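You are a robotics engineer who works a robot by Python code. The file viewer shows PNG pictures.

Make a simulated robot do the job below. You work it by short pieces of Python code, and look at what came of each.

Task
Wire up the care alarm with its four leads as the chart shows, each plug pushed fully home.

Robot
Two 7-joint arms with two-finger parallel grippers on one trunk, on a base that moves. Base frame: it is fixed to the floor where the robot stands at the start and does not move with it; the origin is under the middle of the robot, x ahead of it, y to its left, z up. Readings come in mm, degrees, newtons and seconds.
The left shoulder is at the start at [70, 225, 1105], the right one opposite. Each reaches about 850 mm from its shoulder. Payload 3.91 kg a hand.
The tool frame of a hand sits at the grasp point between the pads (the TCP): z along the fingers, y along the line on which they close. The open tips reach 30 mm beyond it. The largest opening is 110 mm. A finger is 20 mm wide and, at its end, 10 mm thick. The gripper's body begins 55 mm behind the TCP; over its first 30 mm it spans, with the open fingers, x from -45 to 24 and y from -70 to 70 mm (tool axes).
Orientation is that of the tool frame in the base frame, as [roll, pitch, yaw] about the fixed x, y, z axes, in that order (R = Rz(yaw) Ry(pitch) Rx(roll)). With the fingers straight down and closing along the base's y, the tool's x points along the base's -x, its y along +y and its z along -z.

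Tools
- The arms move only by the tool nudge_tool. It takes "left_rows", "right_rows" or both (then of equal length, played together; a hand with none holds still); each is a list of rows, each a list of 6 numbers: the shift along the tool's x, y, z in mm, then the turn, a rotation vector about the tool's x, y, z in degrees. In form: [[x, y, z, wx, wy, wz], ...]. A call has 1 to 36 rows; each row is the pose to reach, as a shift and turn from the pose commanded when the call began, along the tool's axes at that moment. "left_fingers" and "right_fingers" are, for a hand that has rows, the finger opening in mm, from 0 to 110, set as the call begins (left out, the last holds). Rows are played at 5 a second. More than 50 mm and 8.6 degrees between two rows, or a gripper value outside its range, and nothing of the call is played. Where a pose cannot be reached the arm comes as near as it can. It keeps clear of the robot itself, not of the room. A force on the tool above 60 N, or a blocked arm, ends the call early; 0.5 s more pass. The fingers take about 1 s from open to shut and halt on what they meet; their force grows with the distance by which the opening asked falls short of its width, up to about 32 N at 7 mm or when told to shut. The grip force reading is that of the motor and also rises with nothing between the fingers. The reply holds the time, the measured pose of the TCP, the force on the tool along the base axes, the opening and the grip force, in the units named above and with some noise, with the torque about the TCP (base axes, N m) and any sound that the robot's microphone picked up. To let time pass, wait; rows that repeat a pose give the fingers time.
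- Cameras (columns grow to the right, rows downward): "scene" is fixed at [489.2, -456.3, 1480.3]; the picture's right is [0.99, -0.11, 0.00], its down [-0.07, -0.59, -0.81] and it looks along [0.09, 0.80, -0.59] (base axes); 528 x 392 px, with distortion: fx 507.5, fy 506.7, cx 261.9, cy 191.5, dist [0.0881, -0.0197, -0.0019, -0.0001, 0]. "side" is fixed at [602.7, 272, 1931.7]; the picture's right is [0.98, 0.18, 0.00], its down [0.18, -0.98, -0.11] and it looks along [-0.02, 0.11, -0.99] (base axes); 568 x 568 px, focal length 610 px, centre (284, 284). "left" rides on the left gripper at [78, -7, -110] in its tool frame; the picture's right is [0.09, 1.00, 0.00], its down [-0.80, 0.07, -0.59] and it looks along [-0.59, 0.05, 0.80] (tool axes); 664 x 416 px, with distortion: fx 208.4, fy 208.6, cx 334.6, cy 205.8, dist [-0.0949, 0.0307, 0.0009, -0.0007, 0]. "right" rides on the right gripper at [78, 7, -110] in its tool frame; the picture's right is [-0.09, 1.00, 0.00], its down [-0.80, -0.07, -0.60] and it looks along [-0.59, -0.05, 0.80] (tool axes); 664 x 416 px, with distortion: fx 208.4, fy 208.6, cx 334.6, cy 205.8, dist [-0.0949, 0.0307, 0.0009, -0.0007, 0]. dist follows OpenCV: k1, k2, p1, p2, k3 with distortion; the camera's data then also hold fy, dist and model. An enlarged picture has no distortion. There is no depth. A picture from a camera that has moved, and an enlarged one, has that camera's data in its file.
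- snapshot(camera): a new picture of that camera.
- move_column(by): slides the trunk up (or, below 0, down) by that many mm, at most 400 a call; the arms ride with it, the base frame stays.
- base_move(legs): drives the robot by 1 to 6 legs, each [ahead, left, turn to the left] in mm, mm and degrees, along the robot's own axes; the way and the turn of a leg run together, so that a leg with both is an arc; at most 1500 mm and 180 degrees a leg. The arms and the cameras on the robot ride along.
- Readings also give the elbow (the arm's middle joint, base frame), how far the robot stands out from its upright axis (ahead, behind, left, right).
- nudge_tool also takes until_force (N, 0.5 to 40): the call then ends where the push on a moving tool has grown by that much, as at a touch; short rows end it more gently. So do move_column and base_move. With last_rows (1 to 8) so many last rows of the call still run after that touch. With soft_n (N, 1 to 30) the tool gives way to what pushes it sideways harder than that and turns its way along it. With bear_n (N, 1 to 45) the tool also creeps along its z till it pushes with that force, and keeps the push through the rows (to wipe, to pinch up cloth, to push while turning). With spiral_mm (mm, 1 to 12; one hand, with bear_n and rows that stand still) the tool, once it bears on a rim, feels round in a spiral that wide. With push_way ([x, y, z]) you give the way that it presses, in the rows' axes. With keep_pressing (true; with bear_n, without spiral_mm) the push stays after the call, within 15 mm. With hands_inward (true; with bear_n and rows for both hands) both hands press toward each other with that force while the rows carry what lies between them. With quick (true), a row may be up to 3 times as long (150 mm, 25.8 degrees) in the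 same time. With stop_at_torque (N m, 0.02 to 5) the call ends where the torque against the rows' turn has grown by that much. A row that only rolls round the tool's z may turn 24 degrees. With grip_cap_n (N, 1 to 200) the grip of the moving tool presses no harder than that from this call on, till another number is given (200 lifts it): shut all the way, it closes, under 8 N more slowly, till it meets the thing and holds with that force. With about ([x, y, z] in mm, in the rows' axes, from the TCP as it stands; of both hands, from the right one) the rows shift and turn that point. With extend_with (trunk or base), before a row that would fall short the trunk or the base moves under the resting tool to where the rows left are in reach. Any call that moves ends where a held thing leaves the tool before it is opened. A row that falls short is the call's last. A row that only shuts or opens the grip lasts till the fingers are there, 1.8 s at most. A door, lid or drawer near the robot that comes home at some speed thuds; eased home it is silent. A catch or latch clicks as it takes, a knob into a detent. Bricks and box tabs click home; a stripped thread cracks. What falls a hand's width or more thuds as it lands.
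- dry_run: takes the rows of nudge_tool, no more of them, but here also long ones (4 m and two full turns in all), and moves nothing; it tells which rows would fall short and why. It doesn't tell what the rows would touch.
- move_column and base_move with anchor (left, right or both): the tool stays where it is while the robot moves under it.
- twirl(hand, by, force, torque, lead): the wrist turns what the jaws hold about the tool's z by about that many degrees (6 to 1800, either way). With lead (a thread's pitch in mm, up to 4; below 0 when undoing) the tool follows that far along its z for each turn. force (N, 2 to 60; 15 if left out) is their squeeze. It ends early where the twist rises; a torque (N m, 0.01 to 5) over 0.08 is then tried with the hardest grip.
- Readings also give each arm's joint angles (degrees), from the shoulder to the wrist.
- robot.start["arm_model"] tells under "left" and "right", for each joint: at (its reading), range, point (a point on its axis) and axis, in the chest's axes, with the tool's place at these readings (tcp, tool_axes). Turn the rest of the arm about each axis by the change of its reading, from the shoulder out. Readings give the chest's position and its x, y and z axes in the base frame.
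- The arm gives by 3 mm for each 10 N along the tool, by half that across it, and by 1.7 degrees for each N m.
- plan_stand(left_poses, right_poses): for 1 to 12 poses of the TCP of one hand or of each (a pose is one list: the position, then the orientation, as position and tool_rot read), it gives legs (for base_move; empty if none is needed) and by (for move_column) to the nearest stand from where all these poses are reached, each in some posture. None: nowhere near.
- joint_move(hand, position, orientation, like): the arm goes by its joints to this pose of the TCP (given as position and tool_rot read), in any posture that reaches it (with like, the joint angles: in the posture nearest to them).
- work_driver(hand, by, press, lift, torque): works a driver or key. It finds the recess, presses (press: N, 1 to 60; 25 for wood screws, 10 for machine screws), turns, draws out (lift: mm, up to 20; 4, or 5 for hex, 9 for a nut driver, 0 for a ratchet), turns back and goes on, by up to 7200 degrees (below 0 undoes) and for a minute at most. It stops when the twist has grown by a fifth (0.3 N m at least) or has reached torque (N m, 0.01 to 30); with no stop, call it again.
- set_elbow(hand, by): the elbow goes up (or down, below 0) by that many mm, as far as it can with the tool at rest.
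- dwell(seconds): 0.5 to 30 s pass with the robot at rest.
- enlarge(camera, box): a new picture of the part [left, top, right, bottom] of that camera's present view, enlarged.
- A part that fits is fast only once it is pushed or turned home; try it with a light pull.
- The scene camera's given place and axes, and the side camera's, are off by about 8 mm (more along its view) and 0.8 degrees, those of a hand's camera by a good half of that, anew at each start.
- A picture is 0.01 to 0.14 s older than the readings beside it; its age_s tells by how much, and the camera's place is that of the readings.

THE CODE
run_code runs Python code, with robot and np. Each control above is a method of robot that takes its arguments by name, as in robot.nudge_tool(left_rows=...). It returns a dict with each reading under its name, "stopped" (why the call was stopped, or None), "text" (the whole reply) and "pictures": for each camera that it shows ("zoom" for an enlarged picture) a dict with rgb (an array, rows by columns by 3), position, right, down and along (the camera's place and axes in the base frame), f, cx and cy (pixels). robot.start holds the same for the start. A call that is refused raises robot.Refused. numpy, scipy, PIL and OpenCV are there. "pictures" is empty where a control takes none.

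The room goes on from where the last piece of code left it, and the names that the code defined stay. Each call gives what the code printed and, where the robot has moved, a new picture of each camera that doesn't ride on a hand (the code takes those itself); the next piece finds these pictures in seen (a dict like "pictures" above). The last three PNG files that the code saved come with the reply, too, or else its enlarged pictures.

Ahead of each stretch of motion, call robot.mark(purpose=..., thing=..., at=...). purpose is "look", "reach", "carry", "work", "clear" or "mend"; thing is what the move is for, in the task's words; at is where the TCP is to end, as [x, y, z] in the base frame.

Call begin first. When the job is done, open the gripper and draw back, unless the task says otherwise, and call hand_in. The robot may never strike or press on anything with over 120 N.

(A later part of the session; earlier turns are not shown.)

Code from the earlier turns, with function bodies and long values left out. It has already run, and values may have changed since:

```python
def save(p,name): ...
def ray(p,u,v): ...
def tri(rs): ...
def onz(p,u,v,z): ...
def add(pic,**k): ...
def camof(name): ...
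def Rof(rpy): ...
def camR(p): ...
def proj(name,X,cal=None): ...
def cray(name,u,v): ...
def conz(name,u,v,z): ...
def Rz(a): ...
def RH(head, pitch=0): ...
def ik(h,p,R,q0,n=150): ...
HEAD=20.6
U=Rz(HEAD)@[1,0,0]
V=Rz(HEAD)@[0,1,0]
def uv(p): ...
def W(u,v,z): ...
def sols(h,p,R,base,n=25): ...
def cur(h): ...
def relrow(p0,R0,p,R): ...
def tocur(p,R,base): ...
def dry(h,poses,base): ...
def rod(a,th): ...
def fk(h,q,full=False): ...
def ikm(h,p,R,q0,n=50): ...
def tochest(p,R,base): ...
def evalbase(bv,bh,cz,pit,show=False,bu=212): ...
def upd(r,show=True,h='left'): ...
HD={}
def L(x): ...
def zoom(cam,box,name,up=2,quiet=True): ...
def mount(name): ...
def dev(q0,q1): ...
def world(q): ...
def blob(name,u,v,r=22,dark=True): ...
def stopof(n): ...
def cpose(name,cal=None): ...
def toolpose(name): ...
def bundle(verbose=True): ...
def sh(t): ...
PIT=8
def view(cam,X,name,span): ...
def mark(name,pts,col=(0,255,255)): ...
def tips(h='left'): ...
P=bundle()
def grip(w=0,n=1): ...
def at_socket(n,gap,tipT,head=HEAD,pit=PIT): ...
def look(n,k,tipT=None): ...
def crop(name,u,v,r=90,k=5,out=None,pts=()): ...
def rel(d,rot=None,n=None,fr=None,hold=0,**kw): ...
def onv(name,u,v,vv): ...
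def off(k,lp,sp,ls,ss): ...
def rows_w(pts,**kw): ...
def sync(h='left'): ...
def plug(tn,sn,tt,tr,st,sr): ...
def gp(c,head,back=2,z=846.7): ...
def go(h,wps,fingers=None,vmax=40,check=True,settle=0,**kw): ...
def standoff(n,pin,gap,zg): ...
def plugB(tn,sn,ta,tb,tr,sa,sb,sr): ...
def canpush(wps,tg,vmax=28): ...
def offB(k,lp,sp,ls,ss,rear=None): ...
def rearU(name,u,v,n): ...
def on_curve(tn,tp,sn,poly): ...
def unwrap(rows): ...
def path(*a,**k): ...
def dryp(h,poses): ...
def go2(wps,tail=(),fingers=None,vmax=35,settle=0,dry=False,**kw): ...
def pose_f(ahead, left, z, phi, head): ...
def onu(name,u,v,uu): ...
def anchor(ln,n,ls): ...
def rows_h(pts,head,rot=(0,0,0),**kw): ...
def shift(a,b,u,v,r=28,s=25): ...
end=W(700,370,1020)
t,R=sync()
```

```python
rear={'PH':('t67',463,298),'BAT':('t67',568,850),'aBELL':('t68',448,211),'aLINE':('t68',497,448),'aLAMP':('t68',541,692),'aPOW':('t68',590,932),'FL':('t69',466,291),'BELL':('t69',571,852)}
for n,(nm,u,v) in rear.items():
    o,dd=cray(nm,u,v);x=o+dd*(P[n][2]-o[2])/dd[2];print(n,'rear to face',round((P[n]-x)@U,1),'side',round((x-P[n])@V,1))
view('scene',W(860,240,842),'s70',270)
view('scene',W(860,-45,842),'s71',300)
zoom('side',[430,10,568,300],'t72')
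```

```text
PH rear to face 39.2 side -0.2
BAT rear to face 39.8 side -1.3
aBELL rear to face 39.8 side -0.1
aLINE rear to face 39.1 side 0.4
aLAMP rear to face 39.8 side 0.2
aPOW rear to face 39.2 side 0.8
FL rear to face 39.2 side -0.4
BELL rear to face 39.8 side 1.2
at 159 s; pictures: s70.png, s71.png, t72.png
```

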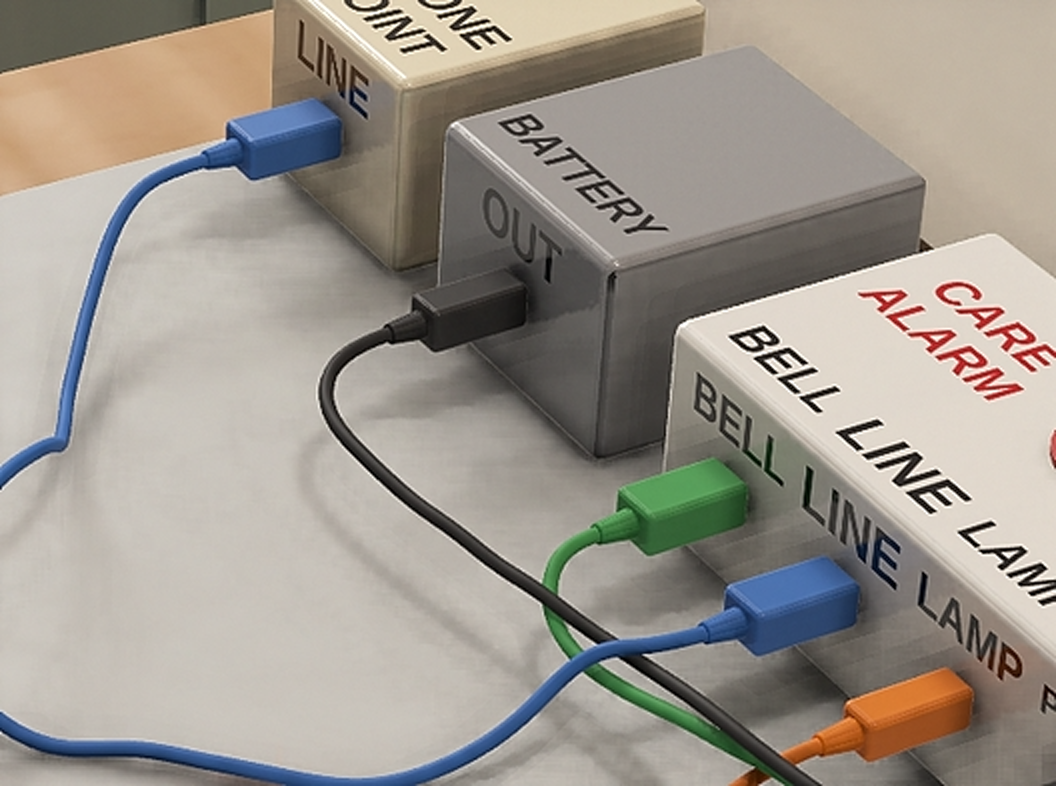

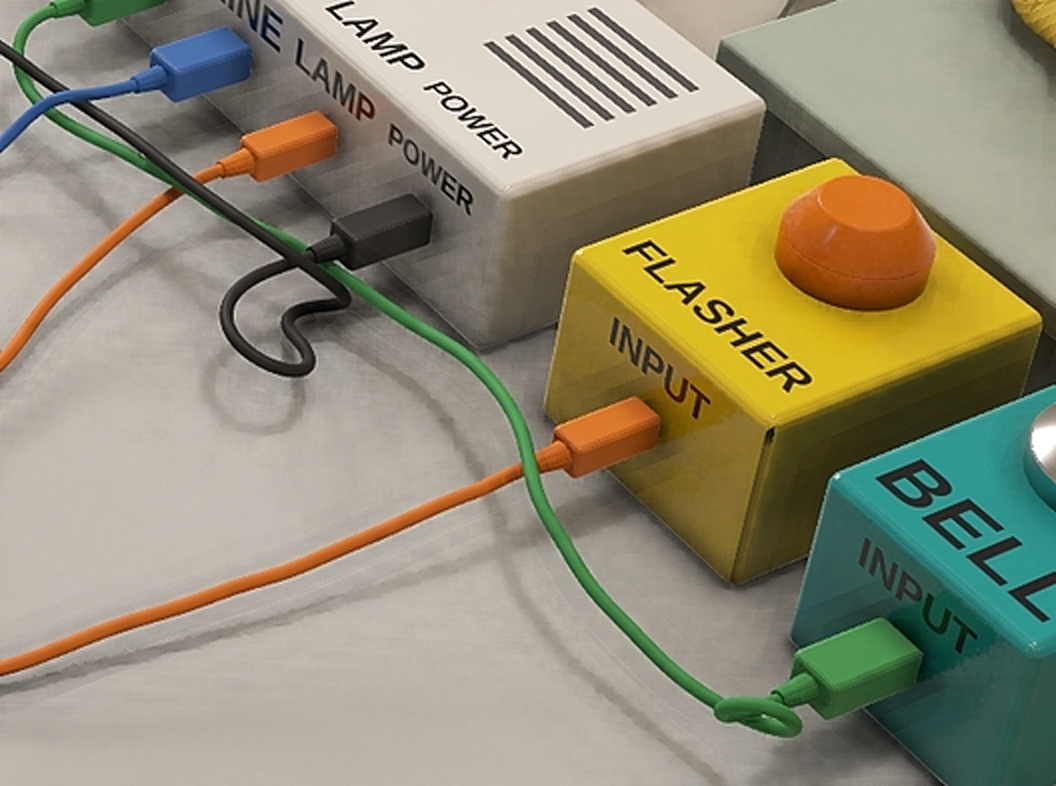

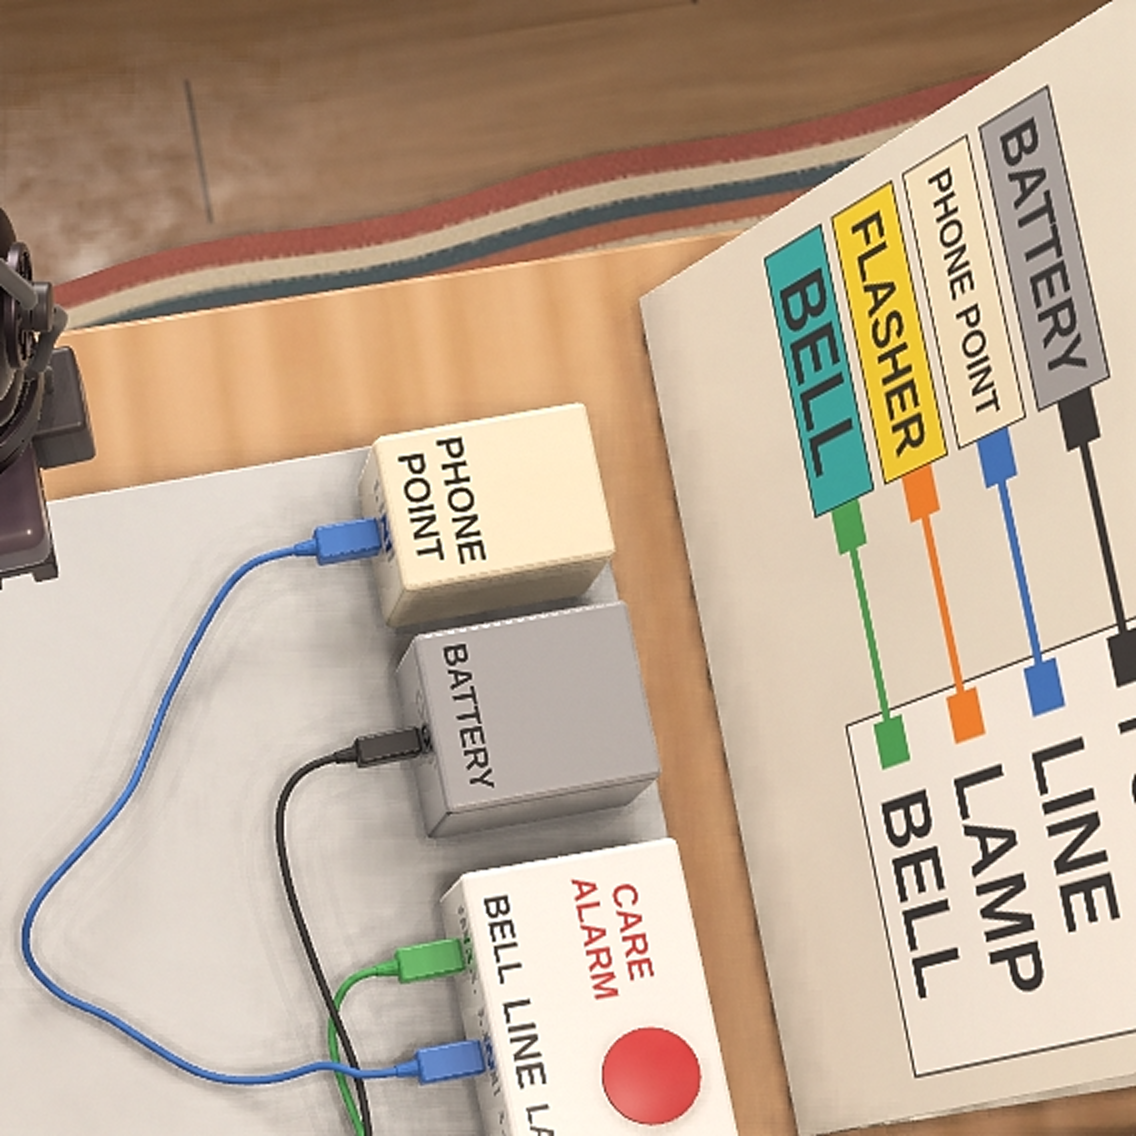

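Request:
hand_in()

```text
Handed in.
```

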